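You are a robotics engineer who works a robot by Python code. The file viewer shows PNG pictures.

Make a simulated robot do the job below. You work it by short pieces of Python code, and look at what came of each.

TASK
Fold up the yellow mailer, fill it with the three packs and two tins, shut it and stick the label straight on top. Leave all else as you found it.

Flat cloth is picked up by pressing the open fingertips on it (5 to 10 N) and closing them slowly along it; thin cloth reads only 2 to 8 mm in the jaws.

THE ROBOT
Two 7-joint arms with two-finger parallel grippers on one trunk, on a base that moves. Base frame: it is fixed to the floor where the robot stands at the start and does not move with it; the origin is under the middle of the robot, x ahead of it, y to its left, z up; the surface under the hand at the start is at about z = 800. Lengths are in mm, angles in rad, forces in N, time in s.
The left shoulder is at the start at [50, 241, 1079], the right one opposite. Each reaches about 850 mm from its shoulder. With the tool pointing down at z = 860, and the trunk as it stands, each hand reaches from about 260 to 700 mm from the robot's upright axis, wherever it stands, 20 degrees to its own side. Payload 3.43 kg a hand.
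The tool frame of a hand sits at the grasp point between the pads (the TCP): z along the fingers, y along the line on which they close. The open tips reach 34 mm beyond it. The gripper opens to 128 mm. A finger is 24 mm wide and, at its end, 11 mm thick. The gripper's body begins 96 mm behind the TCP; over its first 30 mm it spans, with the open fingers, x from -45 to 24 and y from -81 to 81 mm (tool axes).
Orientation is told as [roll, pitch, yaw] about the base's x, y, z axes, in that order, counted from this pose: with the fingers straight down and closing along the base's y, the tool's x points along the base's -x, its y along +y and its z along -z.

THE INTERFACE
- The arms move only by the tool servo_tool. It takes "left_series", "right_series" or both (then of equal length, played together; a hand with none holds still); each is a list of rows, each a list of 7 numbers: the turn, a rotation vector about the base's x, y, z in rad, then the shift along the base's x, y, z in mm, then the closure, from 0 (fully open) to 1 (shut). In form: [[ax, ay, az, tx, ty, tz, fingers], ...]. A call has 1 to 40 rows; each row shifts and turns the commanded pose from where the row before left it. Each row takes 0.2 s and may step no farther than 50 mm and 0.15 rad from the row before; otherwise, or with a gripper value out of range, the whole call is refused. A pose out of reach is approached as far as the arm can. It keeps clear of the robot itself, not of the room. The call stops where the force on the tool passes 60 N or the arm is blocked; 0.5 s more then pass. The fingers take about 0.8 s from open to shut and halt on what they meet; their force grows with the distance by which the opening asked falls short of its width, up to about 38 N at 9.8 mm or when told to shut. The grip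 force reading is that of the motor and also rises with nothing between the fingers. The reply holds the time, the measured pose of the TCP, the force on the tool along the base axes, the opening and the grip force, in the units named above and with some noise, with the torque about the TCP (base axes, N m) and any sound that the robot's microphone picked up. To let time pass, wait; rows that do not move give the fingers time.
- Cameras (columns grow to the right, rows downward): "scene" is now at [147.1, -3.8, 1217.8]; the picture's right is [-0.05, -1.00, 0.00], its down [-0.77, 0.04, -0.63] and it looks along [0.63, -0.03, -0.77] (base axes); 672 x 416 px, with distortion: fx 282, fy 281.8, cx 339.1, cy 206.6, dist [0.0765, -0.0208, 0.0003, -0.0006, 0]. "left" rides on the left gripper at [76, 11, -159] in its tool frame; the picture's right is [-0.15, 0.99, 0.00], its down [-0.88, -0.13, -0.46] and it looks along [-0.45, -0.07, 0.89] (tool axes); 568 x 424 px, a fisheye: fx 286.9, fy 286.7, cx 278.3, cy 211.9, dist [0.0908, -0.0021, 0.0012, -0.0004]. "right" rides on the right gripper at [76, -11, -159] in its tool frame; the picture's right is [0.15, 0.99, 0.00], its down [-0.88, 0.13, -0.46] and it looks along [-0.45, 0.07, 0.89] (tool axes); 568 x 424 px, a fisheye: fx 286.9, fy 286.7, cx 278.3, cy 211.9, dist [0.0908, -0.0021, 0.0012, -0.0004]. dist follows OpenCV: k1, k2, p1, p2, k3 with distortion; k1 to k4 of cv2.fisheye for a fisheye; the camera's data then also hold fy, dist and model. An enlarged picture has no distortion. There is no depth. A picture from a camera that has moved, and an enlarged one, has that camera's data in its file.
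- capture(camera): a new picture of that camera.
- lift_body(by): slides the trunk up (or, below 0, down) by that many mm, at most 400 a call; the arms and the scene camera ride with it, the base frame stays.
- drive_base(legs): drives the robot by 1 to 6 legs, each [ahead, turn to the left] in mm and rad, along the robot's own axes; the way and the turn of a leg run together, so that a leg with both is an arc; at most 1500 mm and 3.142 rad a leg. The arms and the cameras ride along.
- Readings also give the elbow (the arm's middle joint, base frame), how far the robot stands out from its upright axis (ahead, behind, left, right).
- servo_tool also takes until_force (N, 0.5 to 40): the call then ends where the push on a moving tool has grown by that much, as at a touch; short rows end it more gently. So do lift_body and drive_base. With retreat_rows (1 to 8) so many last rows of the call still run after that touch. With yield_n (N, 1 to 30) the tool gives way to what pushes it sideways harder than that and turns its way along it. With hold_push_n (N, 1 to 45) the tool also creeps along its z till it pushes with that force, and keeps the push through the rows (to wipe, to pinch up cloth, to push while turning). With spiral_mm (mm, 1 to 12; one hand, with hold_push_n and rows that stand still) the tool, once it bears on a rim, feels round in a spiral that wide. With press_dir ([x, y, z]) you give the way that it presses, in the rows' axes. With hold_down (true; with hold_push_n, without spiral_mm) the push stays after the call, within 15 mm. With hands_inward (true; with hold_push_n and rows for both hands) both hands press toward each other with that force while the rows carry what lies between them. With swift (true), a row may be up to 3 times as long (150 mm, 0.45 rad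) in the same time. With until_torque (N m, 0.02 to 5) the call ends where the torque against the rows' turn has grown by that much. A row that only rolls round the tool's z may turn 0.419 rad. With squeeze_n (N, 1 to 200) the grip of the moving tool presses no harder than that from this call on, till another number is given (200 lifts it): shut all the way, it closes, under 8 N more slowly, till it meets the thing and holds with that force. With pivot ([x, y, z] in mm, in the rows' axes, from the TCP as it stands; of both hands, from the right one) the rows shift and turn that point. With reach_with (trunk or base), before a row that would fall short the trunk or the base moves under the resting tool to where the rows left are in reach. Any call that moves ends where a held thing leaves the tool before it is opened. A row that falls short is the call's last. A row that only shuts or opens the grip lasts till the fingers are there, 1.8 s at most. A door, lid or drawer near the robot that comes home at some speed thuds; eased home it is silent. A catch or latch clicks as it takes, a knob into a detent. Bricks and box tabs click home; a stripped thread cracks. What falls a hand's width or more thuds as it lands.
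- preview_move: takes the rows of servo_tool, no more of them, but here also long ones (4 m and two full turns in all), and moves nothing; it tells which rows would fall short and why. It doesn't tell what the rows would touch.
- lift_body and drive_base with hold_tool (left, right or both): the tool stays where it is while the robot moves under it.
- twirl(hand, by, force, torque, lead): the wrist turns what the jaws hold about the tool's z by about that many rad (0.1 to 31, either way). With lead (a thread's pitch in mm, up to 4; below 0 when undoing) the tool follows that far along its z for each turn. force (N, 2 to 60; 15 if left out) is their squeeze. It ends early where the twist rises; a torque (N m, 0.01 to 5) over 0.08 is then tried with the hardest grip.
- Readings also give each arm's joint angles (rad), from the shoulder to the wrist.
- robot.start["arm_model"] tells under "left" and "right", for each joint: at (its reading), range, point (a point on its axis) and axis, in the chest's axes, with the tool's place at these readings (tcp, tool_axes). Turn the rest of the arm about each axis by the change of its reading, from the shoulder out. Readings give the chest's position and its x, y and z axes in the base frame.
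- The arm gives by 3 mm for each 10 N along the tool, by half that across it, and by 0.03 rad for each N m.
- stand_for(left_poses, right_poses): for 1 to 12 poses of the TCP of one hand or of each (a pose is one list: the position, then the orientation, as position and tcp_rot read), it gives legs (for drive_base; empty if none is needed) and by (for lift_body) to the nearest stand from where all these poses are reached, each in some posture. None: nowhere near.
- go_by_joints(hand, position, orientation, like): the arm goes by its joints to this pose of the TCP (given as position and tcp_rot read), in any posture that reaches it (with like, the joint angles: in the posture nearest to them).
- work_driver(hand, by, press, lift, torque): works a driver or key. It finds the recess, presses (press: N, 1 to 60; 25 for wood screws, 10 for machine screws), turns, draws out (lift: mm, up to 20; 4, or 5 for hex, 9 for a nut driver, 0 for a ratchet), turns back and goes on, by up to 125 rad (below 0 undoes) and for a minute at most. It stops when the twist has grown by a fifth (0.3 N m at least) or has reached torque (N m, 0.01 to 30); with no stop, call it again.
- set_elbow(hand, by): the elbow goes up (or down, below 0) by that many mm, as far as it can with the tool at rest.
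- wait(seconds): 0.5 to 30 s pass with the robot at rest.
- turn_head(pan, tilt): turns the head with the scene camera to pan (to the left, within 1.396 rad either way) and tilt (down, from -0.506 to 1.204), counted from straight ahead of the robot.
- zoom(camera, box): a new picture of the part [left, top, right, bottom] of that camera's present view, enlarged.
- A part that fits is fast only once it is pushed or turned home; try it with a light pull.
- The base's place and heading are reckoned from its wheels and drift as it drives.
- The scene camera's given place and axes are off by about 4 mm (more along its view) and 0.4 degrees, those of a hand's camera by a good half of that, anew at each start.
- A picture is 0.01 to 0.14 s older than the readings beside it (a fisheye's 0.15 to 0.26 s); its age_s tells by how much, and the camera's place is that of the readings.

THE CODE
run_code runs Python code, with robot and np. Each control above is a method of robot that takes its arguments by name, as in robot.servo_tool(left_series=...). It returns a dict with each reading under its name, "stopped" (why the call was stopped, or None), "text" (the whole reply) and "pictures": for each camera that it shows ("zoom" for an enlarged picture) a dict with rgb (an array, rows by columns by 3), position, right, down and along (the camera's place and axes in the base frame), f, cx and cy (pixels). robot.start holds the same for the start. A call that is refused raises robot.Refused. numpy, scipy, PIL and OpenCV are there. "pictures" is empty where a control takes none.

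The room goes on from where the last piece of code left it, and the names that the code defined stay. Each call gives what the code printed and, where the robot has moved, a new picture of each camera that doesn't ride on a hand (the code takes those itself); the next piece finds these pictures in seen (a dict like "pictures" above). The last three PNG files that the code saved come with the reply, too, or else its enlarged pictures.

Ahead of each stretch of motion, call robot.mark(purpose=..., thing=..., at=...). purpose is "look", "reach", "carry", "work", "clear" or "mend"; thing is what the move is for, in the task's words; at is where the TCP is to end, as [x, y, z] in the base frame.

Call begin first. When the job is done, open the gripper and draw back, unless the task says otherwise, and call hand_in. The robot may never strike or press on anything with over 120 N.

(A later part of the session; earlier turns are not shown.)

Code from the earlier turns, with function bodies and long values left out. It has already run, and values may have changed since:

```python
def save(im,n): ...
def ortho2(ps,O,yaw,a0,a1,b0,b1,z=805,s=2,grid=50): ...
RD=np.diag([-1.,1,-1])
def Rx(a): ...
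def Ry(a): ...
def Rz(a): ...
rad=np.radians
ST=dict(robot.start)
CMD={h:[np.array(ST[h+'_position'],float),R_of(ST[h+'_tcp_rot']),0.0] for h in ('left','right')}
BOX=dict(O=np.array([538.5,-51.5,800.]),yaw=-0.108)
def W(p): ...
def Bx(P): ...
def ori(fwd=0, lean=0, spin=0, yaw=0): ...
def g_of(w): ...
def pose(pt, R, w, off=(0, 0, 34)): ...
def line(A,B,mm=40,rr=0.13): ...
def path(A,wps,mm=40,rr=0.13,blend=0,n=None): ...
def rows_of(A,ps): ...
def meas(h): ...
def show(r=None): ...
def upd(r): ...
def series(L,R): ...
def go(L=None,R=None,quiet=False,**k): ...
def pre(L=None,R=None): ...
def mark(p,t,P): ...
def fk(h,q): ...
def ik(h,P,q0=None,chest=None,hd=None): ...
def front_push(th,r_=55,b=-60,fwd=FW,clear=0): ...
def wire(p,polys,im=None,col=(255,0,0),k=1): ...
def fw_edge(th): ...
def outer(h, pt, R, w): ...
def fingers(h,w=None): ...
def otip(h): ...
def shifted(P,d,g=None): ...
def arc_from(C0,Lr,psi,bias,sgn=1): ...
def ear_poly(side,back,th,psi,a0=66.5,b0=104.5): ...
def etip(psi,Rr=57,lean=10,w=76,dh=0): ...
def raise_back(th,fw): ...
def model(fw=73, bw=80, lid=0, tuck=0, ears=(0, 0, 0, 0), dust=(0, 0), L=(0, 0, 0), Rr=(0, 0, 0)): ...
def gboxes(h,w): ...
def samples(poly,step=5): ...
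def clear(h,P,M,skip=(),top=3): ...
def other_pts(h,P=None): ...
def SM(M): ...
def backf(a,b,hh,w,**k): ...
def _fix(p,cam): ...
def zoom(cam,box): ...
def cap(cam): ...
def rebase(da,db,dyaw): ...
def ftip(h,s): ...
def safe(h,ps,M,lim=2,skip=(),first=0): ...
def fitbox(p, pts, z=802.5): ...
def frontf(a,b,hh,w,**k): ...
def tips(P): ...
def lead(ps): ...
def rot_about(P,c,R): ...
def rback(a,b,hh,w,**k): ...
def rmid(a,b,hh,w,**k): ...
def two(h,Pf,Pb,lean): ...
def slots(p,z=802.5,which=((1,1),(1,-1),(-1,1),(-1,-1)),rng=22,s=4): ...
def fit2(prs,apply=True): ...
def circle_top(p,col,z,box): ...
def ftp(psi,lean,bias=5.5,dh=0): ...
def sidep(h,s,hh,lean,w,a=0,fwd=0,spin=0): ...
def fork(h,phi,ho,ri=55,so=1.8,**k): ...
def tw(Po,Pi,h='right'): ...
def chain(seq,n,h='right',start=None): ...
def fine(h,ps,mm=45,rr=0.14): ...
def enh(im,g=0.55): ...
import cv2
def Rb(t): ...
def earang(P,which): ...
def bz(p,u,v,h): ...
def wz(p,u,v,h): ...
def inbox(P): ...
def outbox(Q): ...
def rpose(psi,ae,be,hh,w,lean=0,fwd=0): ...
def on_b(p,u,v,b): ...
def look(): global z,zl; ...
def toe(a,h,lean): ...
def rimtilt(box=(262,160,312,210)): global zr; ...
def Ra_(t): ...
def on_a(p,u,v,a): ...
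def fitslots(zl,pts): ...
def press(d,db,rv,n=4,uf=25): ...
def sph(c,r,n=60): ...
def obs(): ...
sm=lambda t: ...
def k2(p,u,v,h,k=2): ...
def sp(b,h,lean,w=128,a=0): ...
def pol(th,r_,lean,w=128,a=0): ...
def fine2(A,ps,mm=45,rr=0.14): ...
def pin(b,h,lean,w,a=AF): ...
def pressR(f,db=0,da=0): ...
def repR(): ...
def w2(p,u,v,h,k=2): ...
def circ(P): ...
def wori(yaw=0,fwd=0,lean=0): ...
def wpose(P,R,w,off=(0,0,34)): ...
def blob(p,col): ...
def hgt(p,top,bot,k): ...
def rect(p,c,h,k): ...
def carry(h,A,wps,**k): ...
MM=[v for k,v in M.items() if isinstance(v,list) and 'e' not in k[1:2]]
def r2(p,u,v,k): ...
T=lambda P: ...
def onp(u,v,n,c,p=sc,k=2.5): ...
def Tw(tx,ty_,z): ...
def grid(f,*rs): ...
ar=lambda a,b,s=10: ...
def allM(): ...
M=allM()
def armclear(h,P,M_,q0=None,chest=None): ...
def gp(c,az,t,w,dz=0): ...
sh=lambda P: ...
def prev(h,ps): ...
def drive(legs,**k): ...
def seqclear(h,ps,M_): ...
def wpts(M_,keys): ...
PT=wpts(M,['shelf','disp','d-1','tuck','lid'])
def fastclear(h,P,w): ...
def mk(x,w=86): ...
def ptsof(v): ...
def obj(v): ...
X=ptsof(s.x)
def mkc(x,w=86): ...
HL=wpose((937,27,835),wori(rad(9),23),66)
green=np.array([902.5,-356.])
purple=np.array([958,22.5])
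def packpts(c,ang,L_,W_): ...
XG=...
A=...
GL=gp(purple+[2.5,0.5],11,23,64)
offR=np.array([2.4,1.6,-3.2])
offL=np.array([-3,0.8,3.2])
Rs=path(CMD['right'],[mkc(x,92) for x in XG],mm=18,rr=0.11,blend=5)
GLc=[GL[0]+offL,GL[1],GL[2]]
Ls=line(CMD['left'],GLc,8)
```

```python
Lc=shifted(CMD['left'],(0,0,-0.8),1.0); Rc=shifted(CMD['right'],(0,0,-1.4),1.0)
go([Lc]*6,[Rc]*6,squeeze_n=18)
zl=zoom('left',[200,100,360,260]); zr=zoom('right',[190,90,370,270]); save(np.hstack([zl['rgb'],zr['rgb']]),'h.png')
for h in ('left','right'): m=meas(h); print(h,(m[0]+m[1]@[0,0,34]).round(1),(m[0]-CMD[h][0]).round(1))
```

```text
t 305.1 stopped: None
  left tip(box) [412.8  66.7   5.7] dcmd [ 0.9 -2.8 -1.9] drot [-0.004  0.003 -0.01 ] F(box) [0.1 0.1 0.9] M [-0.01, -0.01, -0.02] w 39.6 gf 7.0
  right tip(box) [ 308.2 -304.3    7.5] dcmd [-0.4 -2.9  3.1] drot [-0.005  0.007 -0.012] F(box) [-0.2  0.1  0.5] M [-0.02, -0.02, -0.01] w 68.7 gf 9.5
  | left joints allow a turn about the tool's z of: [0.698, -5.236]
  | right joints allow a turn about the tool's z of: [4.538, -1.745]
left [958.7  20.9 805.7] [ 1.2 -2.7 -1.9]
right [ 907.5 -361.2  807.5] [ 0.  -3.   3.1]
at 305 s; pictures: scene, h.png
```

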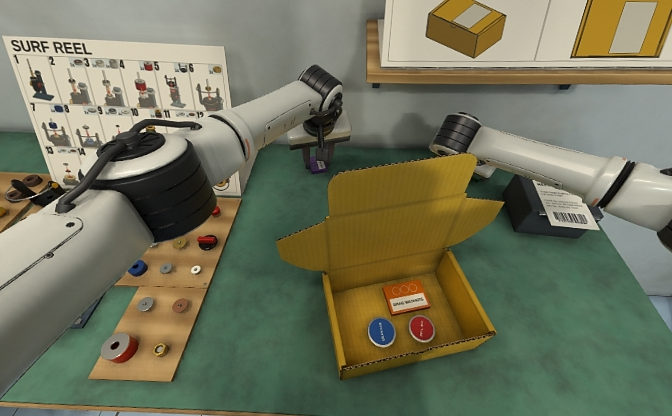

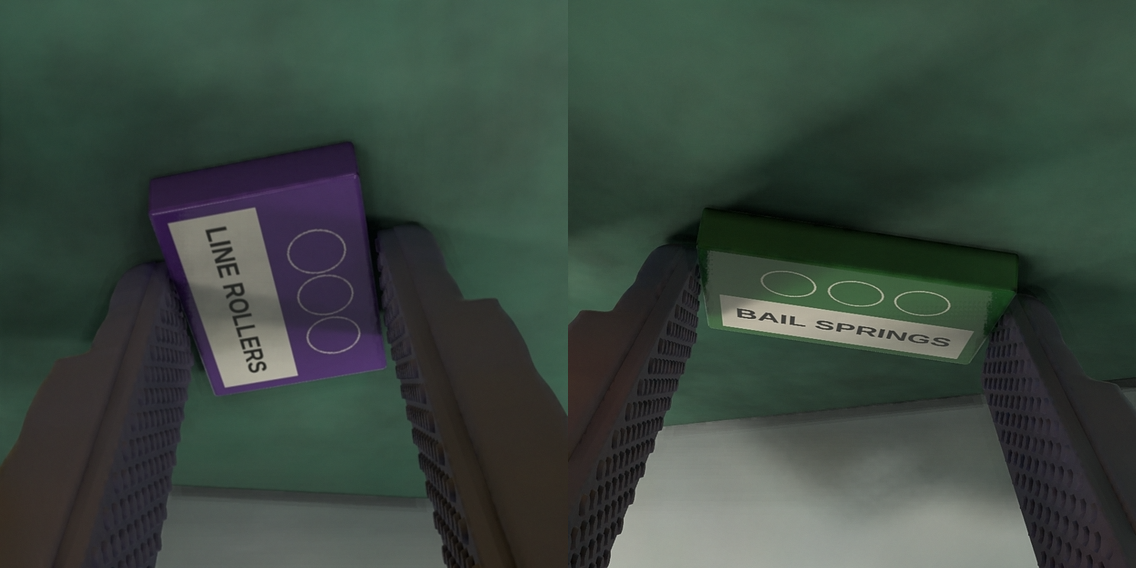

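```python
shut=lambda P:[P[0],P[1],1.0]
offR=np.array([1.5,2.2,-3.0])
rideR=np.array([748,-346,915,-4,30.])
Rs=[shut(CMD['right'])]+path(CMD['right'],[shut(mkc(x)) for x in (XG[2],XG[1],XG[0],X[3],X[2],X[1],rideR)],mm=30,rr=0.11,blend=8)
rideL=shut(wpose((790,190,925),wori(rad(8),23),0))
Ls=[shut(CMD['left'])]+path(CMD['left'],[shut(wpose((937,29,838),wori(rad(9),23),0)),shut(wpose((868,110,900),wori(rad(8),23),0)),rideL],mm=24,rr=0.12,blend=20)
PT.pop('pack',None)
for p in Rs: print((p[0]+p[1]@[0,0,34]).round(),{k:round(v) for k,v in fastclear('right',[p[0]-offR,p[1],p[2]],70).items()})
print([clear('left',[p[0],p[1],g_of(40)],M,top=1)[0] for p in Ls])
print([clear('right',[Rs[-1][0]-[x,0,0],Rs[-1][1],g_of(70)],M,top=1)[0] for x in range(0,300,40)],[clear('left',[Ls[-1][0]-[x,0,0],Ls[-1][1],g_of(40)],M,top=1)[0] for x in range(0,300,40)])
if 'every row' in pre(Ls,Rs)['text']:
    mark('carry','green and purple packs',Rs[-1])
    go(Ls,Rs)
    zl=zoom('left',[200,100,360,260]); zr=zoom('right',[190,90,370,270]); save(np.hstack([zl['rgb'],zr['rgb']]),'h.png')
```

```text
[ 908. -358.  804.] {'shelf': 25, 'disp': 25, 'box': 67}
[ 904. -350.  818.] {'shelf': 23, 'disp': 26, 'box': 50}
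[ 904. -345.  821.] {'shelf': 28, 'disp': 27, 'box': 38}
[ 905. -341.  822.] {'shelf': 32, 'disp': 28, 'box': 29}
[ 905. -335.  823.] {'shelf': 34, 'disp': 28, 'box': 26}
[ 904. -329.  826.] {'shelf': 34, 'disp': 29, 'box': 25}
[ 903. -322.  830.] {'shelf': 32, 'disp': 30, 'box': 21}
[ 895. -314.  838.] {'shelf': 29, 'disp': 31, 'box': 22}
[ 873. -309.  856.] {'shelf': 33, 'disp': 33, 'box': 30}
[ 849. -309.  872.] {'shelf': 32, 'disp': 37, 'box': 36}
[ 825. -313.  886.] {'shelf': 33, 'disp': 31, 'box': 43}
[ 800. -320.  897.] {'shelf': 42, 'disp': 26, 'box': 49}
[ 775. -332.  905.] {'shelf': 55, 'disp': 26, 'box': 45}
[ 750. -344.  912.] {'shelf': 70, 'disp': 33, 'box': 42}
[(16, 'shelf', 'wrist'), (25, 'shelf', 'wrist'), (37, 'shelf', 'wrist'), (45, 'shelf', 'hous'), (50, 'shelf', 'hous'), (56, 'shelf', 'hous'), (67, 'shelf', 'hous'), (57, 'poster', 'tip+'), (52, 'poster', 'tip+'), (57, 'poster', 'tip+'), (69, 'poster', 'tip+'), (82, 'parts', 'tip+'), (83, 'parts', 'tip+')]
[(30, 'disp', 'tip-'), (30, 'disp', 'tip-'), (33, 'd-1', 'fin+'), (46, 'd-1', 'tip+'), (68, 'd-1', 'tip+'), (85, 'i-1', 'tip+'), (82, 'o-1', 'tip+'), (91, 'o-1', 'tip+')] [(83, 'parts', 'tip+'), (74, 'parts', 'tip+'), (70, 'parts', 'tip+'), (68, 'd1', 'rail'), (78, 'd1', 'fin-'), (84, 'd1', 'fin-'), (101, 'd1', 'tip-'), (111, 'board', 'tip+')]
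every row is in reach
t 308.6 stopped: None
  left tip(box) [270.2 255.7 121.4] dcmd [ 0.7 -2.1 -3.5] drot [-0.003  0.005 -0.008] F(box) [-1.3  0.3  0.8] M [-0.01, 0.01, 0.0] w 38.9 gf 18.7
  right tip(box) [ 153.5 -269.5  115.5] dcmd [-0.5 -4.4  3.6] drot [-0.012  0.005 -0.006] F(box) [-0.4 -1.3 -0.4] M [-0.01, 0.0, 0.0] w 68.1 gf 17.7
  | left joints allow a turn about the tool's z of: [1.222, -5.061]
  | right joints allow a turn about the tool's z of: [5.236, -0.698]
at 309 s; pictures: scene, h.png
```

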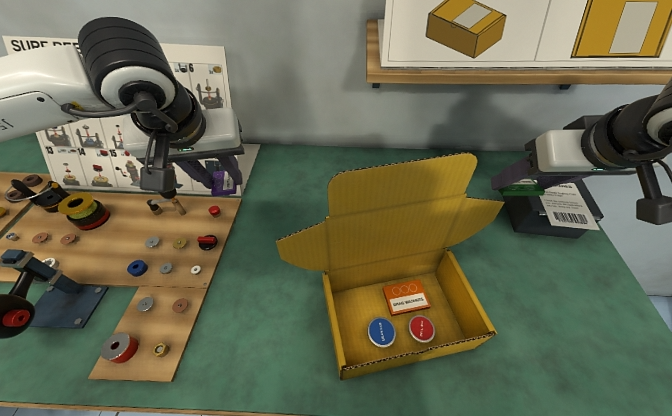

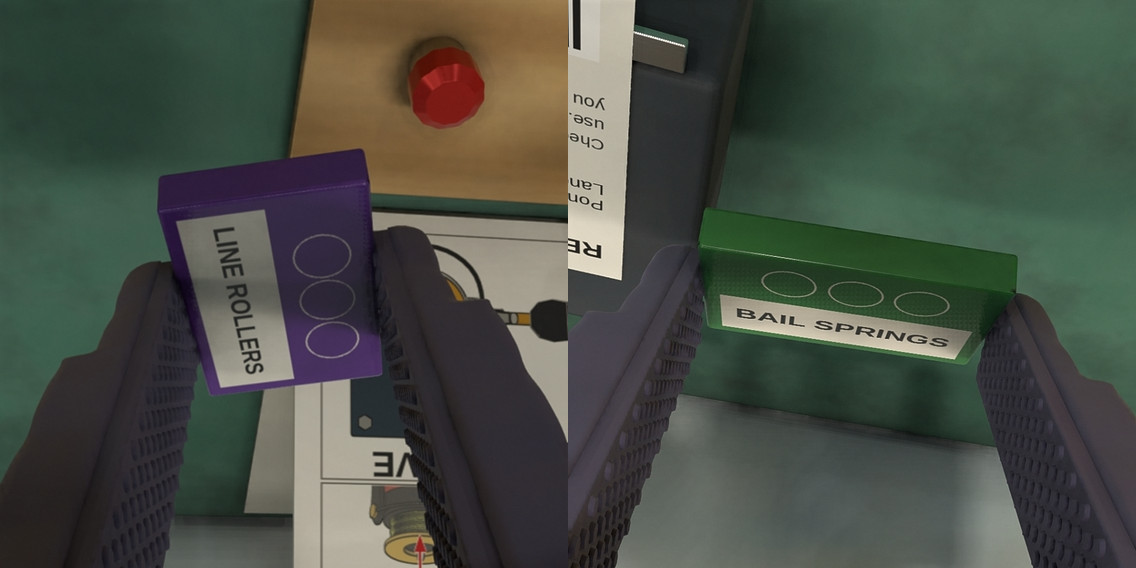

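```python
LH=np.array([67.3,0,78.]); Yb=np.array([0,1.,0])
def lidf(beta): b=rad(beta); return np.array([-np.sin(b),0,np.cos(b)]),np.array([-np.cos(b),0,-np.sin(b)])
def frame(z,xh):
    z=z/np.linalg.norm(z); x=xh-z*(xh@z); x/=np.linalg.norm(x); return Rz(BOX['yaw'])@np.stack([x,np.cross(z,x),z],1)
def dustp(h,psi,beta,w,r=72,t=34,g=31,back=0,dm=0):
    sd=1 if h=='left' else -1; e,n=lidf(beta); p=rad(psi); d=sd*Yb*np.cos(p)+n*np.sin(p); m=sd*Yb*np.sin(p)-n*np.cos(p)
    z=-(e*np.cos(rad(g))+d*np.sin(rad(g)))
    return pose(LH+sd*95.5*Yb+r*e+t*d-back*z+dm*m,frame(z,-d),w)
def tuckp(psi,beta,w,s=28,b=-64,g=50,back=0,out=0):
    e,n=lidf(beta); u,_=lidf(beta+psi); z=-(u*np.cos(rad(g))-Yb*np.sin(rad(g)))
    return pose(LH+126*e+s*u+(b-out)*Yb-back*z,frame(z,Yb),w)
def lidfork(al,psi,p=20,s=50,b=0,w=None):
    e,n=lidf(90-al); u,m=lidf(90-al+psi)
    A=LH+(126-p)*e-1.25*n; B=LH+126*e+s*u-1.25*m; d=A-B; w0=np.linalg.norm(d); y=d/w0
    z=np.array([y[2],0,-y[0]]); w=w0 if w is None else w
    R=frame(z,Yb); return pose(A+b*Yb-y*w/2,R,w)
def emu(d,Ls,Rs):
    sh=lambda P:[P[0]+np.array([ST['chest position'][0]-d,0,0]),P[1],P[2]]
    r=robot.preview_move(**series([sh(p) for p in Ls] if Ls else None,[sh(p) for p in Rs] if Rs else None)); print(d,r['text'])
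B0=-5
Lseq=[pose((20,50,120),ori(23,0,0),40),pose((36,50,8),ori(23,0,0),40),pose((20,50,120),ori(23,0,0),40),pose((20,170,215),ori(0,-20,45),40),dustp('left',0,B0,36,back=55),dustp('left',0,B0,3)]+[dustp('left',0,B0,3)]*5+[dustp('left',p,B0,3) for p in (30,60,91)]+[dustp('left',91,b,3) for b in (12,29,46)]+[dustp('left',91,46,16,back=60)]
Rseq=[pose((0,-260,120),ori(30,0,0),70)]*3+[pose((20,-140,260),ori(0,25,-45),40),tuckp(0,B0,36,back=50),tuckp(0,B0,3),tuckp(50,B0,3),tuckp(103,B0,3),tuckp(55,B0,20,out=45),dustp('right',0,B0,36,back=55),dustp('right',0,B0,3)]+[dustp('right',p,B0,3) for p in (30,60,91)]+[dustp('right',91,b,3) for b in (12,29,46)]+[dustp('right',91,46,16,back=60)]
print(len(Lseq),len(Rseq))
for d in (30,55,80):
    emu(d,Lseq,None); emu(d,None,Rseq)
```

```text
18 18
30 left hand would fall short: row 18 (row 18: the arm would meet the robot's body; short by 17.0 mm and 0.0 rad; another posture of the arm reaches the last pose; with reach_with the robot looks for a place from which the rows are in reach)
30 right hand would fall short: row 5, 6, 10, 11, 17, 18 (row 5: joint 6 at its end (1 is at the shoulder); short by 44.0 mm and 0.593 rad; another posture of the arm reaches the last pose; with reach_with the robot looks for a place from which the rows are in reach)
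55 left hand would fall short: row 18 (row 18: the arm would meet the robot's body; short by 44.0 mm and 0.0 rad; no clear posture reaches the last pose from here; it does with the base -100.0 mm ahead and 0.0 to the left; it does with the tool turned by [0.07, -0.175, 0.175] rad about the base axes; with reach_with the robot looks for a place from which the rows are in reach)
55 right hand would fall short: row 5, 10, 16, 17, 18 (row 5: joint 6 at its end (1 is at the shoulder); short by 22.0 mm and 0.297 rad; another posture of the arm reaches the last pose; with reach_with the robot looks for a place from which the rows are in reach)
80 left hand would fall short: row 17, 18 (row 17: the arm would meet the robot's body; short by 4.0 mm and 0.035 rad; no clear posture reaches the last pose from here; it does with the base -100.0 mm ahead and 0.0 to the left; it does with the tool turned by [-0.14, 0.349, -0.367] rad about the base axes; with reach_with the robot looks for a place from which the rows are in reach)
80 right hand would fall short: row 16, 17, 18 (row 16: joint 4, 5 at its end (1 is at the shoulder); short by 6.0 mm and 0.052 rad; the last pose is in reach with the trunk moved by 50.0 mm; with reach_with the robot looks for a place from which the rows are in reach)
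at 309 s; pictures: scene
```

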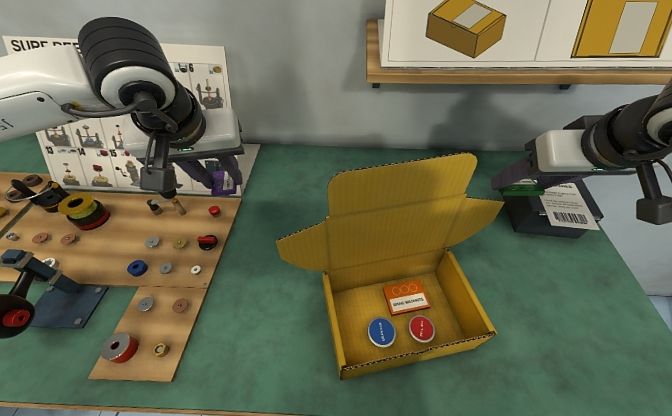

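```python
def sa(P,da): return shifted(P,(da,0,0))
def seqs(SH=110,gt=65):
    Lseq=[pose((20,50,120),ori(23,0,0),40),pose((36,50,8),ori(23,0,0),40),pose((20,50,120),ori(23,0,0),40),pose((10,190,190),ori(0,-20,45),40),dustp('left',0,B0,36,back=50),dustp('left',0,B0,3)]+[dustp('left',0,B0,3)]*5
    Rseq=[pose((0,-260,120),ori(30,0,0),70)]*3+[pose((10,-150,230),ori(0,35,-45),40),tuckp(0,B0,36,g=gt,out=45),tuckp(0,B0,3,g=gt),tuckp(50,B0,3,g=gt),tuckp(103,B0,3,g=gt),tuckp(55,B0,20,g=gt,out=45),dustp('right',0,B0,36,r=100,t=62,g=45),dustp('right',0,B0,3)]
    for h,S in (('left',Lseq),('right',Rseq)):
        S+=[dustp(h,p,B0,3) for p in (30,60,91)]+[sa(dustp(h,91,b,3),SH*(b+5)/51) for b in (12,29,46)]+[sa(dustp(h,91,46,16,back=60),SH)]
    Lseq+=[sa(pose((-40,170,150),ori(0,0,180) if 0 else Rz(BOX['yaw'])@Rx(rad(-35))@Ry(-rad(40))@Rz(np.pi)@RD,0),SH),sa(pose((85,40,35),ori(0,-55,180),0),SH)]+[sa(pose((85,40,35),ori(0,-55,180),0),SH)]*5
    Rseq+=[sa(pose((-90,-110,200),ori(40,0,-135),50),SH),sa(shifted(lidfork(52,54),(0,0,25)),SH),sa(lidfork(52,54),SH),sa(lidfork(45,85),SH),sa(lidfork(36,107),SH),sa(lidfork(22,104),SH),sa(pose((-40,0,80),ori(10,0,-90),70),SH)]
    return Lseq,Rseq
Lseq,Rseq=seqs()
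for d in (60,80,100):
    emu(d,Lseq[:18],None); emu(d,None,Rseq[:18])
def jl(h,S,d,dz=0):
    q=None; ch=np.array([d,1,1158+dz])
    for i,p in enumerate(S):
        prev=S[i-1] if i else None
        if prev is not None:
            for pp in line(prev,p,60,0.3): q,e=ik(h,pp,q,ch)
        else: q,e=ik(h,p,q,ch)
        print(' ',i+1,round(e,1),q.round(2),(fk(h,q)[2][5]+ch).round(),(fk(h,q)[2][3]+ch).round())
jl('right',Rseq,80); jl('left',Lseq[:20],80)
```

```text
60 every row is in reach
60 right hand would fall short: row 5, 10, 17, 18 (row 5: joint 6 at its end (1 is at the shoulder); short by 26.0 mm and 0.314 rad; another posture of the arm reaches the last pose; with reach_with the robot looks for a place from which the rows are in reach)
80 every row is in reach
80 right hand would fall short: row 17, 18 (row 17: joint 5 at its end (1 is at the shoulder); short by 39.0 mm and 0.314 rad; another posture of the arm reaches the last pose; with reach_with the robot looks for a place from which the rows are in reach)
100 every row is in reach
100 right hand would fall short: row 17, 18 (row 17: joint 5 at its end (1 is at the shoulder); short by 40.0 mm and 0.332 rad; another posture of the arm reaches the last pose; with reach_with the robot looks for a place from which the rows are in reach)
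  1 0.0 [ 1.34  1.36 -1.33  2.01 -1.87  1.15 -2.6 ] [ 465. -378. 1154.] [ 211. -540. 1144.]
  2 0.0 [ 1.34  1.36 -1.33  2.01 -1.87  1.15 -2.6 ] [ 465. -378. 1154.] [ 211. -540. 1144.]
  3 0.0 [ 1.34  1.36 -1.33  2.01 -1.87  1.15 -2.6 ] [ 465. -378. 1154.] [ 211. -540. 1144.]
  4 0.0 [ 1.54  0.9  -1.21  1.24 -1.09  1.74 -2.03] [ 615. -401. 1251.] [ 337. -472. 1160.]
  5 0.0 [ 1.46  0.53 -1.18  0.42 -0.79  1.88 -1.56] [ 702. -437. 1145.] [ 407. -380. 1136.]
  6 0.0 [ 1.4   0.59 -1.16  0.71 -0.76  1.71 -1.43] [ 695. -393. 1145.] [ 395. -398. 1122.]
  7 0.0 [ 1.01  0.97 -0.9   1.43 -0.74  1.15 -2.1 ] [ 583. -409. 1104.] [ 295. -487. 1069.]
  8 0.0 [ 0.39  0.5   0.    1.46 -1.1   1.34 -2.98] [ 544. -415.  984.] [ 252. -389.  915.]
  9 0.0 [ 0.72  0.73 -0.23  1.33 -1.14  1.49 -2.06] [ 582. -455. 1095.] [ 298. -444.  995.]
  10 0.0 [ 1.42  0.47 -0.73  0.44 -1.54  1.97 -1.61] [ 703. -432. 1168.] [ 411. -369. 1130.]
  11 0.0 [ 1.32  0.51 -0.79  0.84 -1.62  1.9  -1.37] [ 692. -353. 1180.] [ 403. -378. 1103.]
  12 0.0 [ 1.09  0.74 -0.68  1.44 -1.65  1.7  -0.63] [ 604. -342. 1188.] [ 348. -439. 1062.]
  13 0.0 [ 0.99  0.8  -0.66  1.82 -1.88  1.63  0.09] [ 532. -289. 1193.] [ 326. -455. 1049.]
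  14 0.0 [ 1.03  0.66 -0.76  1.97 -2.2   1.83  0.78] [ 496. -204. 1195.] [ 355. -419. 1040.]
  15 0.0 [ 0.89  0.81 -0.84  2.18 -2.47  1.52  0.89] [ 447. -211. 1139.] [ 312. -455. 1027.]
  16 7.6 [ 1.15  1.   -1.43  2.22 -2.84  1.12  1.33] [ 423. -217. 1069.] [ 299. -491. 1086.]
  17 0.1 [-0.02 -0.38  0.16  2.07 -2.84  0.77 -0.65] [ 414. -216.  964.] [ 143. -128.  869.]
  18 0.0 [-0.2  -0.38  0.13  2.29 -2.8   0.82 -0.65] [ 356. -224.  978.] [  92. -127.  871.]
  19 0.0 [ 0.73  0.51 -0.33  2.25 -2.49  1.99 -0.23] [ 424. -232. 1207.] [ 327. -387.  968.]
  20 0.0 [ 1.69 -0.03 -1.35  0.51 -1.62  1.99 -1.16] [ 700.  -80. 1258.] [ 437. -212. 1198.]
  21 0.0 [ 1.64  0.   -1.35  0.57 -1.62  1.95 -1.13] [ 700.  -80. 1233.] [ 439. -221. 1184.]
  22 0.0 [ 1.47  0.46 -1.31  1.64 -1.91  1.62 -0.6 ] [ 551. -102. 1201.] [ 415. -362. 1136.]
  23 0.0 [ 1.35  0.66 -1.49  2.1  -2.54  1.4  -0.22] [ 441. -119. 1109.] [ 382. -413. 1102.]
  24 0.0 [ 1.83  0.47 -2.29  2.19 -2.84  1.23  0.53] [ 400. -125. 1042.] [ 407. -368. 1219.]
  25 0.0 [ 1.82  0.38 -1.97  1.49 -1.45  1.19 -0.64] [ 583.  -97. 1146.] [ 418. -337. 1223.]
  1 0.0 [ 1.54  0.04 -1.5   1.59 -2.    1.68 -1.48] [ 468.  -64. 1169.] [ 440.  235. 1149.]
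  2 0.0 [ 1.37  0.03 -1.66  1.48 -2.17  1.49 -1.49] [ 484.  -62. 1057.] [ 434.  233. 1094.]
  3 0.0 [ 1.54  0.04 -1.5   1.59 -2.    1.68 -1.48] [ 468.  -64. 1169.] [ 440.  235. 1149.]
  4 0.0 [ 1.4   0.65 -1.07  1.79 -1.51  1.65 -1.08] [ 528.  180. 1244.] [ 385.  416. 1124.]
  5 0.0 [ 1.38  0.54 -1.05  1.42 -1.44  1.55 -0.55] [ 613.  205. 1223.] [ 401.  388. 1115.]
  6 0.0 [ 1.31  0.5  -1.09  1.42 -1.5   1.47 -0.54] [ 613.  179. 1180.] [ 403.  376. 1095.]
  7 0.0 [ 1.31  0.5  -1.09  1.42 -1.5   1.47 -0.54] [ 613.  179. 1180.] [ 403.  376. 1095.]
  8 0.0 [ 1.31  0.5  -1.09  1.42 -1.5   1.47 -0.54] [ 613.  179. 1180.] [ 403.  376. 1095.]
  9 0.0 [ 1.31  0.5  -1.09  1.42 -1.5   1.47 -0.54] [ 613.  179. 1180.] [ 403.  376. 1095.]
  10 0.0 [ 1.31  0.5  -1.09  1.42 -1.5   1.47 -0.54] [ 613.  179. 1180.] [ 403.  376. 1095.]
  11 0.0 [ 1.31  0.5  -1.09  1.42 -1.5   1.47 -0.54] [ 613.  179. 1180.] [ 403.  376. 1095.]
  12 0.0 [ 1.3   0.56 -1.12  1.78 -1.79  1.4   0.25] [ 531.  143. 1188.] [ 394.  393. 1093.]
  13 0.0 [ 1.34  0.41 -1.19  1.89 -2.07  1.61  0.98] [ 478.   71. 1193.] [ 415.  349. 1098.]
  14 0.0 [ 1.39  0.13 -1.26  1.71 -2.2   1.9   1.54] [ 469.  -21. 1195.] [ 436.  265. 1108.]
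  15 0.0 [ 1.37  0.15 -1.44  1.86 -2.49  1.87  1.68] [ 419.  -28. 1139.] [ 434.  269. 1098.]
  16 0.0 [ 1.35  0.13 -1.69  1.88 -2.83  1.84  1.83] [ 390.  -33. 1059.] [ 432.  264. 1087.]
  17 0.0 [ 1.55 -0.06 -2.2   1.74 -2.84  1.79  2.3 ] [387. -33. 964.] [ 438.  206. 1139.]
  18 0.0 [ 1.54 -0.11 -2.16  1.88 -2.8   1.98  2.32] [329. -42. 978.] [ 435.  190. 1136.]
  19 0.0 [ 1.75  0.81 -1.92  2.26 -2.52  0.96  2.21] [ 415.  169. 1119.] [ 354.  455. 1192.]
  20 0.1 [ 1.26  0.   -1.24  0.21 -0.96  1.15 -0.01] [715. 186. 990.] [ 427.  225. 1069.]
at 309 s; pictures: scene
```

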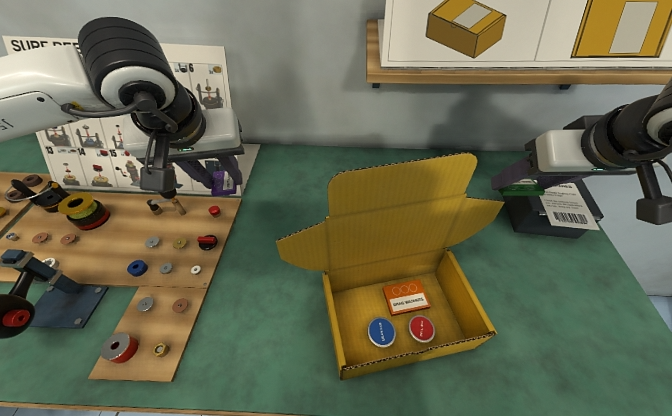

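```python
def tb(P,t,B1):
    # carry pose P (given for the present box) along with the box, t of the way to frame B1
    dy=(B1['yaw']-BOX['yaw'])*t; O=BOX['O']+(B1['O']-BOX['O'])*t; Rm=Rz(dy)
    return [O+Rm@(P[0]-BOX['O']),Rm@P[1],P[2]]
def seqs(B1,gt=62,be=44):
    Lseq=[pose((20,50,120),ori(23,0,0),40),pose((36,50,8),ori(23,0,0),40),pose((20,50,120),ori(23,0,0),40),pose((10,190,190),ori(0,-20,45),40),dustp('left',0,B0,36,back=50),dustp('left',0,B0,3)]+[dustp('left',0,B0,3)]*5
    Rseq=[pose((0,-260,120),ori(30,0,0),70)]*3+[pose((10,-150,230),ori(0,35,-45),40),tuckp(0,B0,36,g=gt,out=45),tuckp(0,B0,3,g=gt),tuckp(50,B0,3,g=gt),tuckp(103,B0,3,g=gt),tuckp(55,B0,20,g=gt,out=45),dustp('right',0,B0,36,r=100,t=62,g=45),dustp('right',0,B0,3)]
    for h,S in (('left',Lseq),('right',Rseq)):
        S+=[dustp(h,p,B0,3) for p in (30,60,91)]+[tb(dustp(h,91,B0+(be-B0)*t,3),t,B1) for t in (1/3,2/3,1)]+[tb(dustp(h,91,be,16,back=45),1,B1)]
    Lseq+=[tb(p,1,B1) for p in [pose((-40,170,150),Rz(BOX['yaw'])@Rx(rad(-30))@Ry(-rad(45))@Rz(np.pi)@RD,0),pose((85,40,35),ori(12,-45,180),0)]]
    Rseq+=[tb(p,1,B1) for p in [pose((-90,-110,200),ori(40,0,-135),50),shifted(lidfork(52,54,s=42,p=30),(0,0,20)),lidfork(52,54,s=42,p=30),lidfork(45,85),lidfork(36,107),lidfork(22,104),pose((-40,0,80),ori(10,0,-90),70)]]
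    return Lseq,Rseq
for B1 in ({'O':np.array([655,-95,800.]),'yaw':-0.13},{'O':np.array([640,-70,800.]),'yaw':-0.11}):
    Lseq,Rseq=seqs(B1)
    for d in (75,95):
        emu(d,Lseq[2:],None); emu(d,None,Rseq[2:18]); emu(d,None,Rseq[2:3]+Rseq[13:])
jl('right',Rseq,85)
```

```text
75 left hand would fall short: row 17, 18 (row 17: joint 3, 5 at its end (1 is at the shoulder); short by 55.0 mm and 0.401 rad; the last pose is in reach with the trunk moved by -50.0 mm; with reach_with the robot looks for a place from which the rows are in reach)
75 right hand would fall short: row 15, 16 (row 15: joint 3, 5 at its end (1 is at the shoulder); short by 22.0 mm and 0.227 rad; another posture of the arm reaches the last pose; with reach_with the robot looks for a place from which the rows are in reach)
75 right hand would fall short: row 2, 3, 4, 5, 6, 7, 8, 9, 10, 11, 12, 13 (row 2: joint 3, 7 at its end (1 is at the shoulder); short by 139.0 mm and 2.548 rad; another posture of the arm reaches the last pose; with reach_with the robot looks for a place from which the rows are in reach)
95 left hand would fall short: row 17 (row 17: joint 3, 5 at its end (1 is at the shoulder); short by 54.0 mm and 0.401 rad; another posture of the arm reaches the last pose; with reach_with the robot looks for a place from which the rows are in reach)
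95 right hand would fall short: row 15, 16 (row 15: joint 3, 5 at its end (1 is at the shoulder); short by 26.0 mm and 0.262 rad; another posture of the arm reaches the last pose; with reach_with the robot looks for a place from which the rows are in reach)
95 right hand would fall short: row 2, 3, 4, 5, 6, 7, 8, 9, 10, 11, 12, 13 (row 2: joint 3, 7 at its end (1 is at the shoulder); short by 138.0 mm and 2.531 rad; another posture of the arm reaches the last pose; with reach_with the robot looks for a place from which the rows are in reach)
75 left hand would fall short: row 17 (row 17: joint 3, 5 at its end (1 is at the shoulder); short by 67.0 mm and 0.489 rad; another posture of the arm reaches the last pose; with reach_with the robot looks for a place from which the rows are in reach)
75 right hand would fall short: row 15, 16 (row 15: joint 3, 5 at its end (1 is at the shoulder); short by 21.0 mm and 0.209 rad; another posture of the arm reaches the last pose; with reach_with the robot looks for a place from which the rows are in reach)
75 right hand would fall short: row 2, 3, 4, 5, 6, 7, 8, 9, 10, 11, 12, 13 (row 2: joint 3, 7 at its end (1 is at the shoulder); short by 139.0 mm and 2.548 rad; another posture of the arm reaches the last pose; with reach_with the robot looks for a place from which the rows are in reach)
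95 left hand would fall short: row 17, 18 (row 17: joint 3, 5 at its end (1 is at the shoulder); short by 62.0 mm and 0.436 rad; another posture of the arm reaches the last pose; with reach_with the robot looks for a place from which the rows are in reach)
95 right hand would fall short: row 15, 16 (row 15: joint 3, 5 at its end (1 is at the shoulder); short by 22.0 mm and 0.209 rad; another posture of the arm reaches the last pose; with reach_with the robot looks for a place from which the rows are in reach)
95 right hand would fall short: row 2, 3, 4, 5, 6, 7, 8, 9, 10, 11, 12, 13 (row 2: joint 3, 7 at its end (1 is at the shoulder); short by 138.0 mm and 2.531 rad; another posture of the arm reaches the last pose; with reach_with the robot looks for a place from which the rows are in reach)
  1 0.0 [ 1.34  1.38 -1.33  2.02 -1.87  1.15 -2.6 ] [ 465. -378. 1154.] [ 212. -541. 1145.]
  2 0.0 [ 1.34  1.38 -1.33  2.02 -1.87  1.15 -2.6 ] [ 465. -378. 1154.] [ 212. -541. 1145.]
  3 0.0 [ 1.34  1.38 -1.33  2.02 -1.87  1.15 -2.6 ] [ 465. -378. 1154.] [ 212. -541. 1145.]
  4 0.0 [ 1.54  0.92 -1.21  1.27 -1.08  1.73 -2.02] [ 615. -401. 1251.] [ 338. -475. 1159.]
  5 0.0 [ 1.47  0.58 -1.2   0.55 -0.79  1.84 -1.51] [ 702. -431. 1158.] [ 404. -394. 1138.]
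  6 0.0 [ 1.43  0.62 -1.19  0.78 -0.77  1.69 -1.4 ] [ 695. -386. 1158.] [ 397. -405. 1127.]
  7 0.0 [ 1.03  1.03 -0.94  1.52 -0.75  1.07 -2.06] [ 574. -405. 1113.] [ 290. -497. 1078.]
  8 0.0 [ 0.32  0.55 -0.02  1.54 -1.06  1.23 -2.98] [ 530. -411.  982.] [ 238. -401.  913.]
  9 0.0 [ 0.69  0.81 -0.28  1.43 -1.11  1.4  -2.03] [ 571. -450. 1103.] [ 288. -460. 1002.]
  10 0.0 [ 1.39  0.51 -0.77  0.53 -1.48  1.96 -1.56] [ 703. -432. 1168.] [ 410. -380. 1123.]
  11 0.0 [ 1.32  0.54 -0.83  0.88 -1.57  1.88 -1.34] [ 692. -353. 1180.] [ 404. -386. 1103.]
  12 0.0 [ 1.11  0.78 -0.73  1.46 -1.6   1.66 -0.62] [ 604. -342. 1188.] [ 348. -448. 1069.]
  13 0.0 [ 1.03  0.85 -0.73  1.84 -1.84  1.58  0.12] [ 532. -289. 1193.] [ 327. -464. 1060.]
  14 0.0 [ 1.07  0.7  -0.82  2.   -2.16  1.8   0.83] [ 496. -204. 1195.] [ 358. -429. 1052.]
  15 0.0 [ 0.9   0.78 -0.87  2.25 -2.52  1.64  1.02] [ 431. -192. 1142.] [ 324. -447. 1024.]
  16 0.0 [ 1.73  0.76 -2.11  2.34 -2.84  1.41  1.94] [ 385. -166. 1066.] [ 369. -442. 1184.]
  17 11.9 [ 1.84  0.18 -2.55  2.19 -2.84  1.71  2.61] [ 367. -116.  984.] [ 435. -286. 1223.]
  18 5.8 [ 1.83  0.15 -2.55  2.33 -2.84  1.87  2.67] [ 322. -118.  992.] [ 437. -276. 1220.]
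  19 0.0 [ 2.5   0.58 -2.3   2.42 -1.89  1.1   1.14] [ 367. -149. 1207.] [ 306. -398. 1364.]
  20 0.0 [ 1.78 -0.09 -1.93  0.41 -0.94  1.91 -0.96] [ 712.  -74. 1239.] [ 437. -193. 1216.]
  21 0.0 [ 1.76 -0.07 -1.94  0.46 -0.95  1.87 -0.94] [ 712.  -74. 1219.] [ 439. -200. 1209.]
  22 0.0 [ 2.05  0.31 -2.02  1.7  -1.47  1.19 -0.13] [ 522.  -55. 1201.] [ 406. -318. 1288.]
  23 0.0 [ 2.    0.23 -2.15  2.08 -2.22  1.3   0.58] [ 411.  -43. 1109.] [ 418. -294. 1275.]
  24 0.0 [ 1.88  0.1  -2.26  2.13 -2.49  1.52  0.83] [ 370.  -39. 1042.] [ 435. -256. 1239.]
  25 0.0 [ 1.8   0.32 -1.91  1.58 -1.53  1.27 -0.22] [ 554.  -58. 1146.] [ 429. -321. 1219.]
at 309 s; pictures: scene
```

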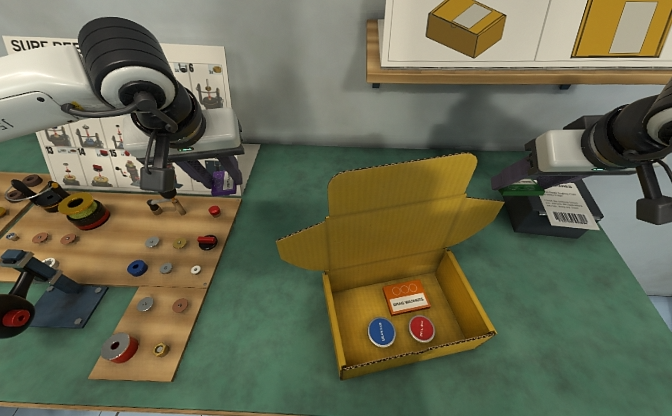

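```python
for f in (36,40,44):
    emu(85,None,[pose((0,-240,120),ori(32,0,-6),70),pose((5,-120,122),ori(34,0,0),70),pose((20,-27,110),ori(f-4,0,0),70),pose((42,-27,22),ori(f,0,0),70)])
robot.mark(purpose='carry',thing='green and purple packs',at=[595,-130,850])
drive([[-172,0]])
z=zoom('scene',[300,160,480,300]); save(wire(z,MM,k=2),'w.png')
```

```text
85 every row is in reach
85 every row is in reach
85 every row is in reach
[79.8, 1.0, -0.005] [82.5, 2.0, 1155.1]
t 310.3 stopped: None
  left tip(box) [ 96.4 279.7 121.2] dcmd [ 0.2 -3.4 -3.7] drot [-0.003  0.005 -0.008] F(box) [-0.7  1.5 -0.2] M [0.0, -0.01, 0.0] w 38.9 gf 18.5
  right tip(box) [ -19.1 -244.2  116.2] dcmd [ 1.4 -4.5  4.3] drot [-0.012  0.005 -0.006] F(box) [-0.1  0.3 -0.1] M [0.01, -0.02, 0.01] w 68.1 gf 17.9
at 310 s; pictures: scene, w.png
```

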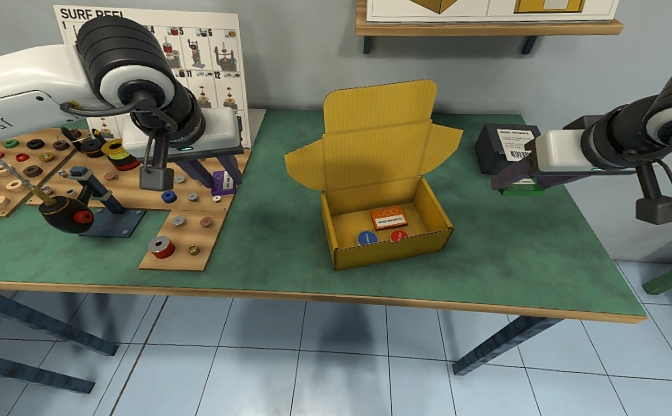

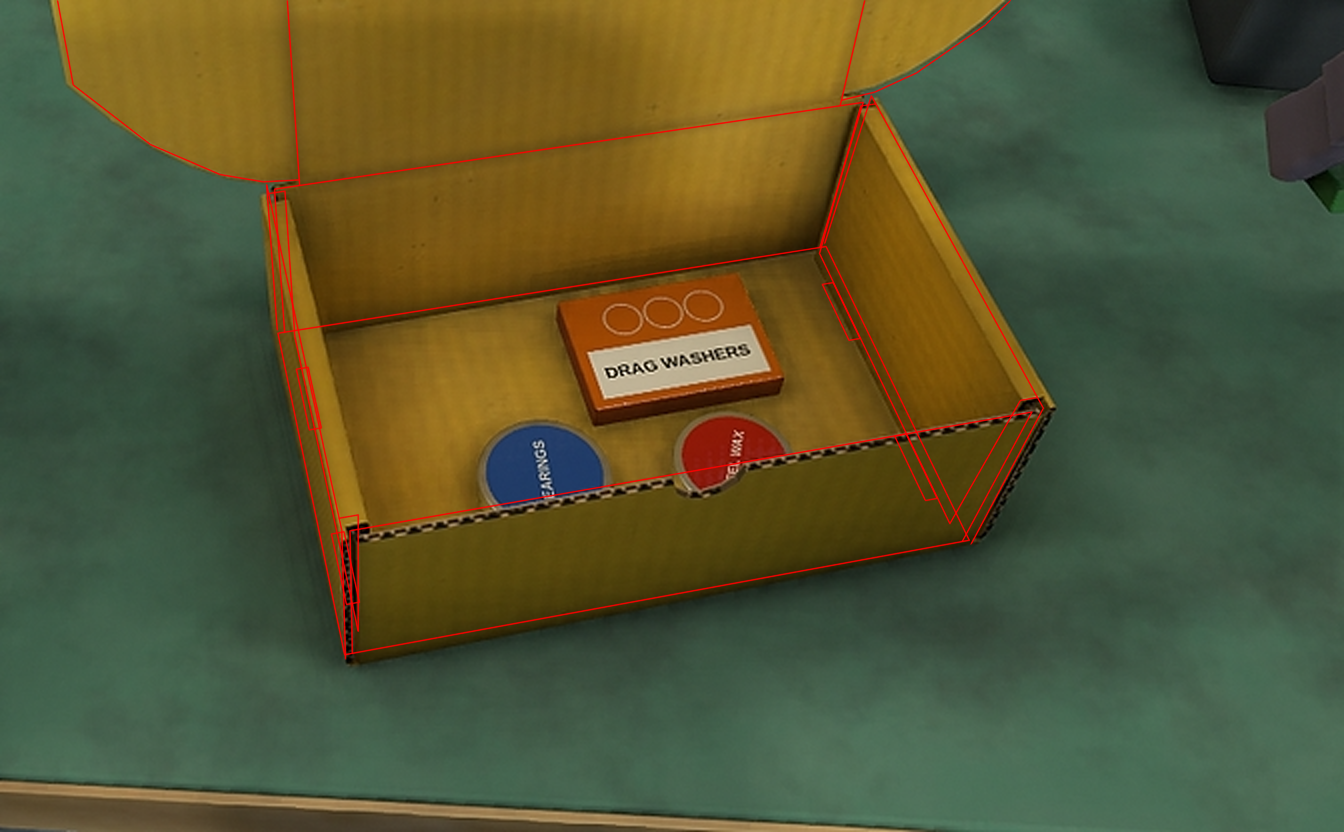

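```python
print([np.round(k2(z,*uv,12.5),1).tolist() for uv in ((558,300),(740,274),(783,378),(592,412))])
Rg=ori(43,0,0)
PL=pose((40.5,-25.5,17.5),Rg,0)
Rs=path(CMD['right'],[pose((0,-130,120),ori(35,0,-2),0),pose((14,-26,116),ori(40,0,0),0),pose((37,-25.5,36),Rg,0)],mm=40,blend=30)+[pose((40,-25.5,23),Rg,0),PL]
chk=[[p[0],p[1],g_of(69)] for p in Rs]
if safe('right',chk,M,lim=8,skip=('base',)):
    mark('carry','green pack',PL)
    go(R=Rs)
    zr=zoom('right',[170,70,400,260]); save(cv2.resize(zr['rgb'],None,fx=1.5,fy=1.5),'r.png')
```

```text
[[53.0, 4.1, 12.5], [51.7, -65.3, 12.5], [3.3, -64.4, 12.5], [2.5, 5.7, 12.5]]
[(56, 'i-1', 'tip+'), (33, 'i-1', 'tip+'), (33, 'i-1', 'tip+'), (37, 'i-1', 'tip-'), (28, 'i-1', 'tip-'), (34, 'i-1', 'tip-'), (30, 'i-1', 'fin-'), (21, 'b', 'tip+'), (18, 'b', 'tip+'), (15, 'i-1', 'rail')]
every row is in reach
t 312.6 stopped: None
  left tip(box) [ 95.5 280.9 120.6] dcmd [-0.8 -2.1 -4.3] drot [-0.003  0.005 -0.007] F(box) [-0.6  0.2  0.4] M [0.04, -0.02, 0.03] w 38.9 gf 18.5
  right tip(box) [ 42.  -30.5  23.1] dcmd [ 1.4 -4.8  5.5] drot [-0.006 -0.002 -0.004] F(box) [-1.6 -0.3  4.1] M [0.03, -0.15, 0.0] w 68.1 gf 17.9
  | right joints allow a turn about the tool's z of: [5.061, -2.094]
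at 313 s; pictures: scene, r.png
```

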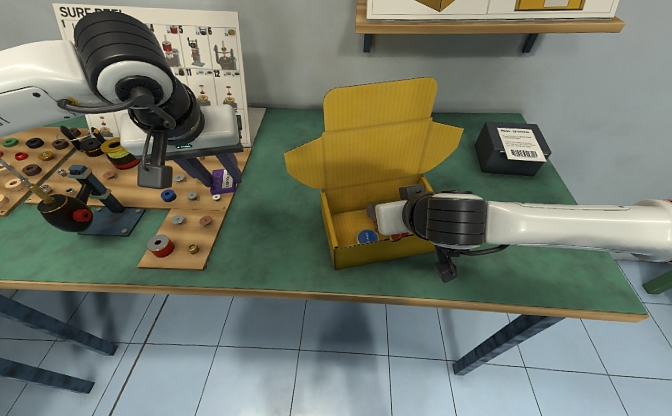

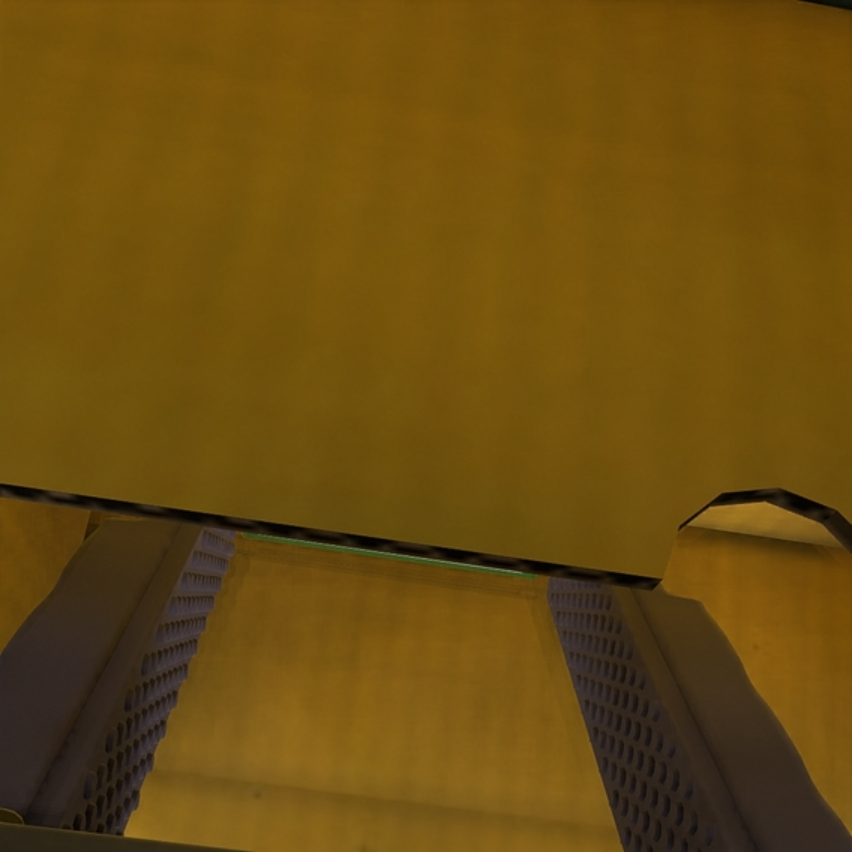

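```python
flip=lambda P:[P[0],P[1]@Rz(np.pi),P[2]]
B1={'O':W((105,0,0)),'yaw':BOX['yaw']}
Lseq,Rseq=seqs(B1)
def jl(h,S,q,d=None,dz=0):
    ch=np.array(ST['chest position'])+[0,0,dz]
    if d is not None: ch[0]=d
    for i,p in enumerate(S):
        for pp in (line(S[i-1],p,50,0.2) if i else [p]): q,e=ik(h,pp,q,ch)
        print(' ',i+1,round(e,1),q.round(2),(fk(h,q)[2][5]+ch).round(),(fk(h,q)[2][3]+ch).round())
    return q
G=[flip(p) for p in Rseq[4:18]]+[tb(pose((-90,-110,200),ori(40,0,-45),50),1,B1)]+Rseq[19:24]
lab=wpose((690,-437,874),Rz(-0.17)@Ry(-rad(80))@Rz(-np.pi/2)@RD,20); lab2=tb(pose((-45,-24,90),ori(80,0,-90),3),1,B1)
q=jl('right',G+[shifted(lab,(-60,0,20)),lab,shifted(lab,(-80,0,60)),lab2],np.array([1.47,0.58,-1.2,0.55,2.35,-1.84,-1.51]))
print(ST['right_joint angles'])
```

```text
1 0.0 [ 1.49  0.54 -1.21  0.47  2.34 -1.87 -1.53] [ 703. -430. 1157.] [ 406. -383. 1138.]
  2 0.0 [ 1.44  0.59 -1.19  0.74  2.37 -1.71 -1.4 ] [ 696. -385. 1157.] [ 397. -397. 1126.]
  3 0.0 [ 1.05  1.02 -0.94  1.5   2.38 -1.09 -2.05] [ 574. -403. 1113.] [ 290. -494. 1074.]
  4 0.0 [ 0.34  0.56 -0.04  1.53  2.1  -1.21 -2.98] [ 531. -410.  982.] [ 238. -404.  913.]
  5 0.0 [ 0.72  0.82 -0.31  1.41  2.05 -1.39 -2.03] [ 572. -449. 1103.] [ 289. -461. 1003.]
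  6 0.0 [ 1.44  0.49 -0.81  0.44  1.67 -1.96 -1.6 ] [ 704. -430. 1167.] [ 411. -371. 1129.]
  7 0.0 [ 1.35  0.53 -0.87  0.84  1.59 -1.88 -1.36] [ 693. -351. 1180.] [ 403. -382. 1106.]
  8 0.0 [ 1.15  0.78 -0.78  1.44  1.56 -1.65 -0.62] [ 604. -341. 1187.] [ 347. -447. 1073.]
  9 0.0 [ 1.08  0.86 -0.79  1.82  1.33 -1.56  0.12] [ 532. -288. 1193.] [ 325. -465. 1066.]
  10 0.0 [ 1.13  0.72 -0.88  1.98  1.02 -1.76  0.84] [ 496. -203. 1195.] [ 356. -433. 1061.]
  11 0.0 [ 0.96  0.84 -0.9   2.18  0.72 -1.51  0.92] [ 448. -210. 1141.] [ 317. -460. 1037.]
  12 0.0 [ 0.73  0.91 -0.95  2.24  0.27 -1.22  1.06] [ 419. -215. 1066.] [ 276. -473. 1009.]
  13 0.0 [ 0.49  0.86 -0.96  2.12 -0.31 -0.93  1.3 ] [ 413. -215.  976.] [ 243. -464.  970.]
  14 0.0 [ 0.42  0.95 -0.95  2.28 -0.35 -1.    1.33] [ 370. -222.  988.] [ 220. -482.  981.]
  15 0.0 [ 0.87  0.75 -0.53  2.27  0.85 -1.83  1.56] [ 420. -232. 1207.] [ 321. -443. 1016.]
  16 14.3 [ 1.74 -0.2  -1.88  0.13  2.   -1.99  1.77] [ 715.  -79. 1241.] [ 428. -158. 1198.]
  17 12.5 [ 1.71 -0.2  -1.89  0.13  2.   -1.96  1.77] [ 717.  -79. 1221.] [ 429. -157. 1188.]
  18 0.0 [ 1.93  0.46 -1.89  1.66  1.6  -1.22  2.62] [ 547. -102. 1201.] [ 401. -361. 1248.]
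  19 0.0 [ 1.44  0.67 -1.58  2.13  0.64 -1.37  2.98] [ 436. -118. 1109.] [ 385. -415. 1119.]
  20 0.0 [ 1.08  0.7  -1.48  2.22  0.15 -1.4   2.98] [ 395. -125. 1042.] [ 353. -423. 1037.]
  21 0.0 [-0.35  0.94 -0.    2.02 -0.48 -0.53  2.98] [ 372. -398.  941.] [  87. -490.  975.]
  22 0.0 [-0.04  0.86 -0.21  1.81 -0.46 -0.5   2.9 ] [ 431. -389.  921.] [ 142. -470.  946.]
  23 0.0 [-0.51  1.01  0.18  2.16 -0.34 -0.58  2.92] [ 352. -401.  981.] [  69. -503. 1001.]
  24 0.0 [ 0.02  0.44 -0.65  2.15 -0.62 -0.8   2.53] [ 360. -154.  937.] [ 153. -361.  868.]
[1.14, 0.757, -1.569, 2.121, -2.731, 1.29, -1.765]
at 313 s; pictures: none, as the robot has not moved
```

```python
M=allM()
o=pose((40,-25.5,19.5),Rg,79)
TP=tuckp(0,B0,40,g=60,out=52)
Rs=[o]+path(o,[pose((8,-26,112),ori(36,0,0),79),pose((-12,-135,190),ori(16,24,-35),60),pose((40,-140,236),ori(2,50,-72),44),TP],mm=40,rr=0.135,blend=30)
Rl=ori(23,0,0); PLl=pose((34,53,11.5),Rl,0)
Ls=[CMD['left']]*3+path(CMD['left'],[pose((0,215,130),Rl,0),pose((8,53,122),Rl,0),pose((31,53,30),Rl,0)],mm=36,blend=35)+[pose((33.5,53,17),Rl,0),PLl]
n=max(len(Ls),len(Rs)); Ls+=[Ls[-1]]*(n-len(Ls)); Rs+=[Rs[-1]]*(n-len(Rs)); print(n)
w40=lambda p:[p[0],p[1],g_of(40)]
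print([clear('right',r_,{'o':other_pts('left',w40(l_))},top=1)[0][0] for l_,r_ in zip(Ls,Rs)])
print([clear('right',p,M,top=1,skip=('base',))[0] for p in Rs])
print([clear('left',w40(p),M,top=1,skip=('base',))[0] for p in Ls])
r=pre(Ls,Rs)
```

```text
20
[175, 162, 155, 144, 142, 137, 128, 119, 111, 99, 78, 81, 91, 101, 108, 108, 107, 106, 105, 108]
[(17, 'i-1', 'fin-'), (21, 'i-1', 'fin-'), (29, 'i-1', 'tip-'), (33, 'i-1', 'tip-'), (36, 'i-1', 'tip-'), (44, 'i-1', 'tip-'), (55, 'i-1', 'tip-'), (56, 'lid', 'tip+'), (56, 'lid', 'tip+'), (54, 'd-1', 'tip+'), (51, 'd-1', 'tip+'), (47, 'd-1', 'tip+'), (45, 'd-1', 'tip+'), (43, 'd-1', 'tip+'), (41, 'tuck', 'tip+'), (36, 'tuck', 'tip+'), (32, 'tuck', 'tip+'), (29, 'tuck', 'tip+'), (26, 'shelf', 'hous'), (10, 'shelf', 'hous')]
[(80, 'd1', 'fin-'), (80, 'd1', 'fin-'), (80, 'd1', 'fin-'), (61, 'd1', 'fin-'), (52, 'd1', 'tip-'), (55, 'd1', 'tip-'), (59, 'd1', 'tip-'), (42, 'i1', 'tip-'), (41, 'i1', 'tip-'), (36, 'i1', 'tip+'), (24, 'i1', 'tip+'), (17, 'i1', 'tip+'), (11, 'be1', 'fin+'), (9, 'i1', 'fin+'), (9, 'i1', 'fin+'), (9, 'i1', 'fin+'), (9, 'i1', 'fin+'), (9, 'i1', 'fin+'), (9, 'i1', 'fin+'), (9, 'i1', 'fin+')]
every row is in reach
at 313 s; pictures: scene
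```

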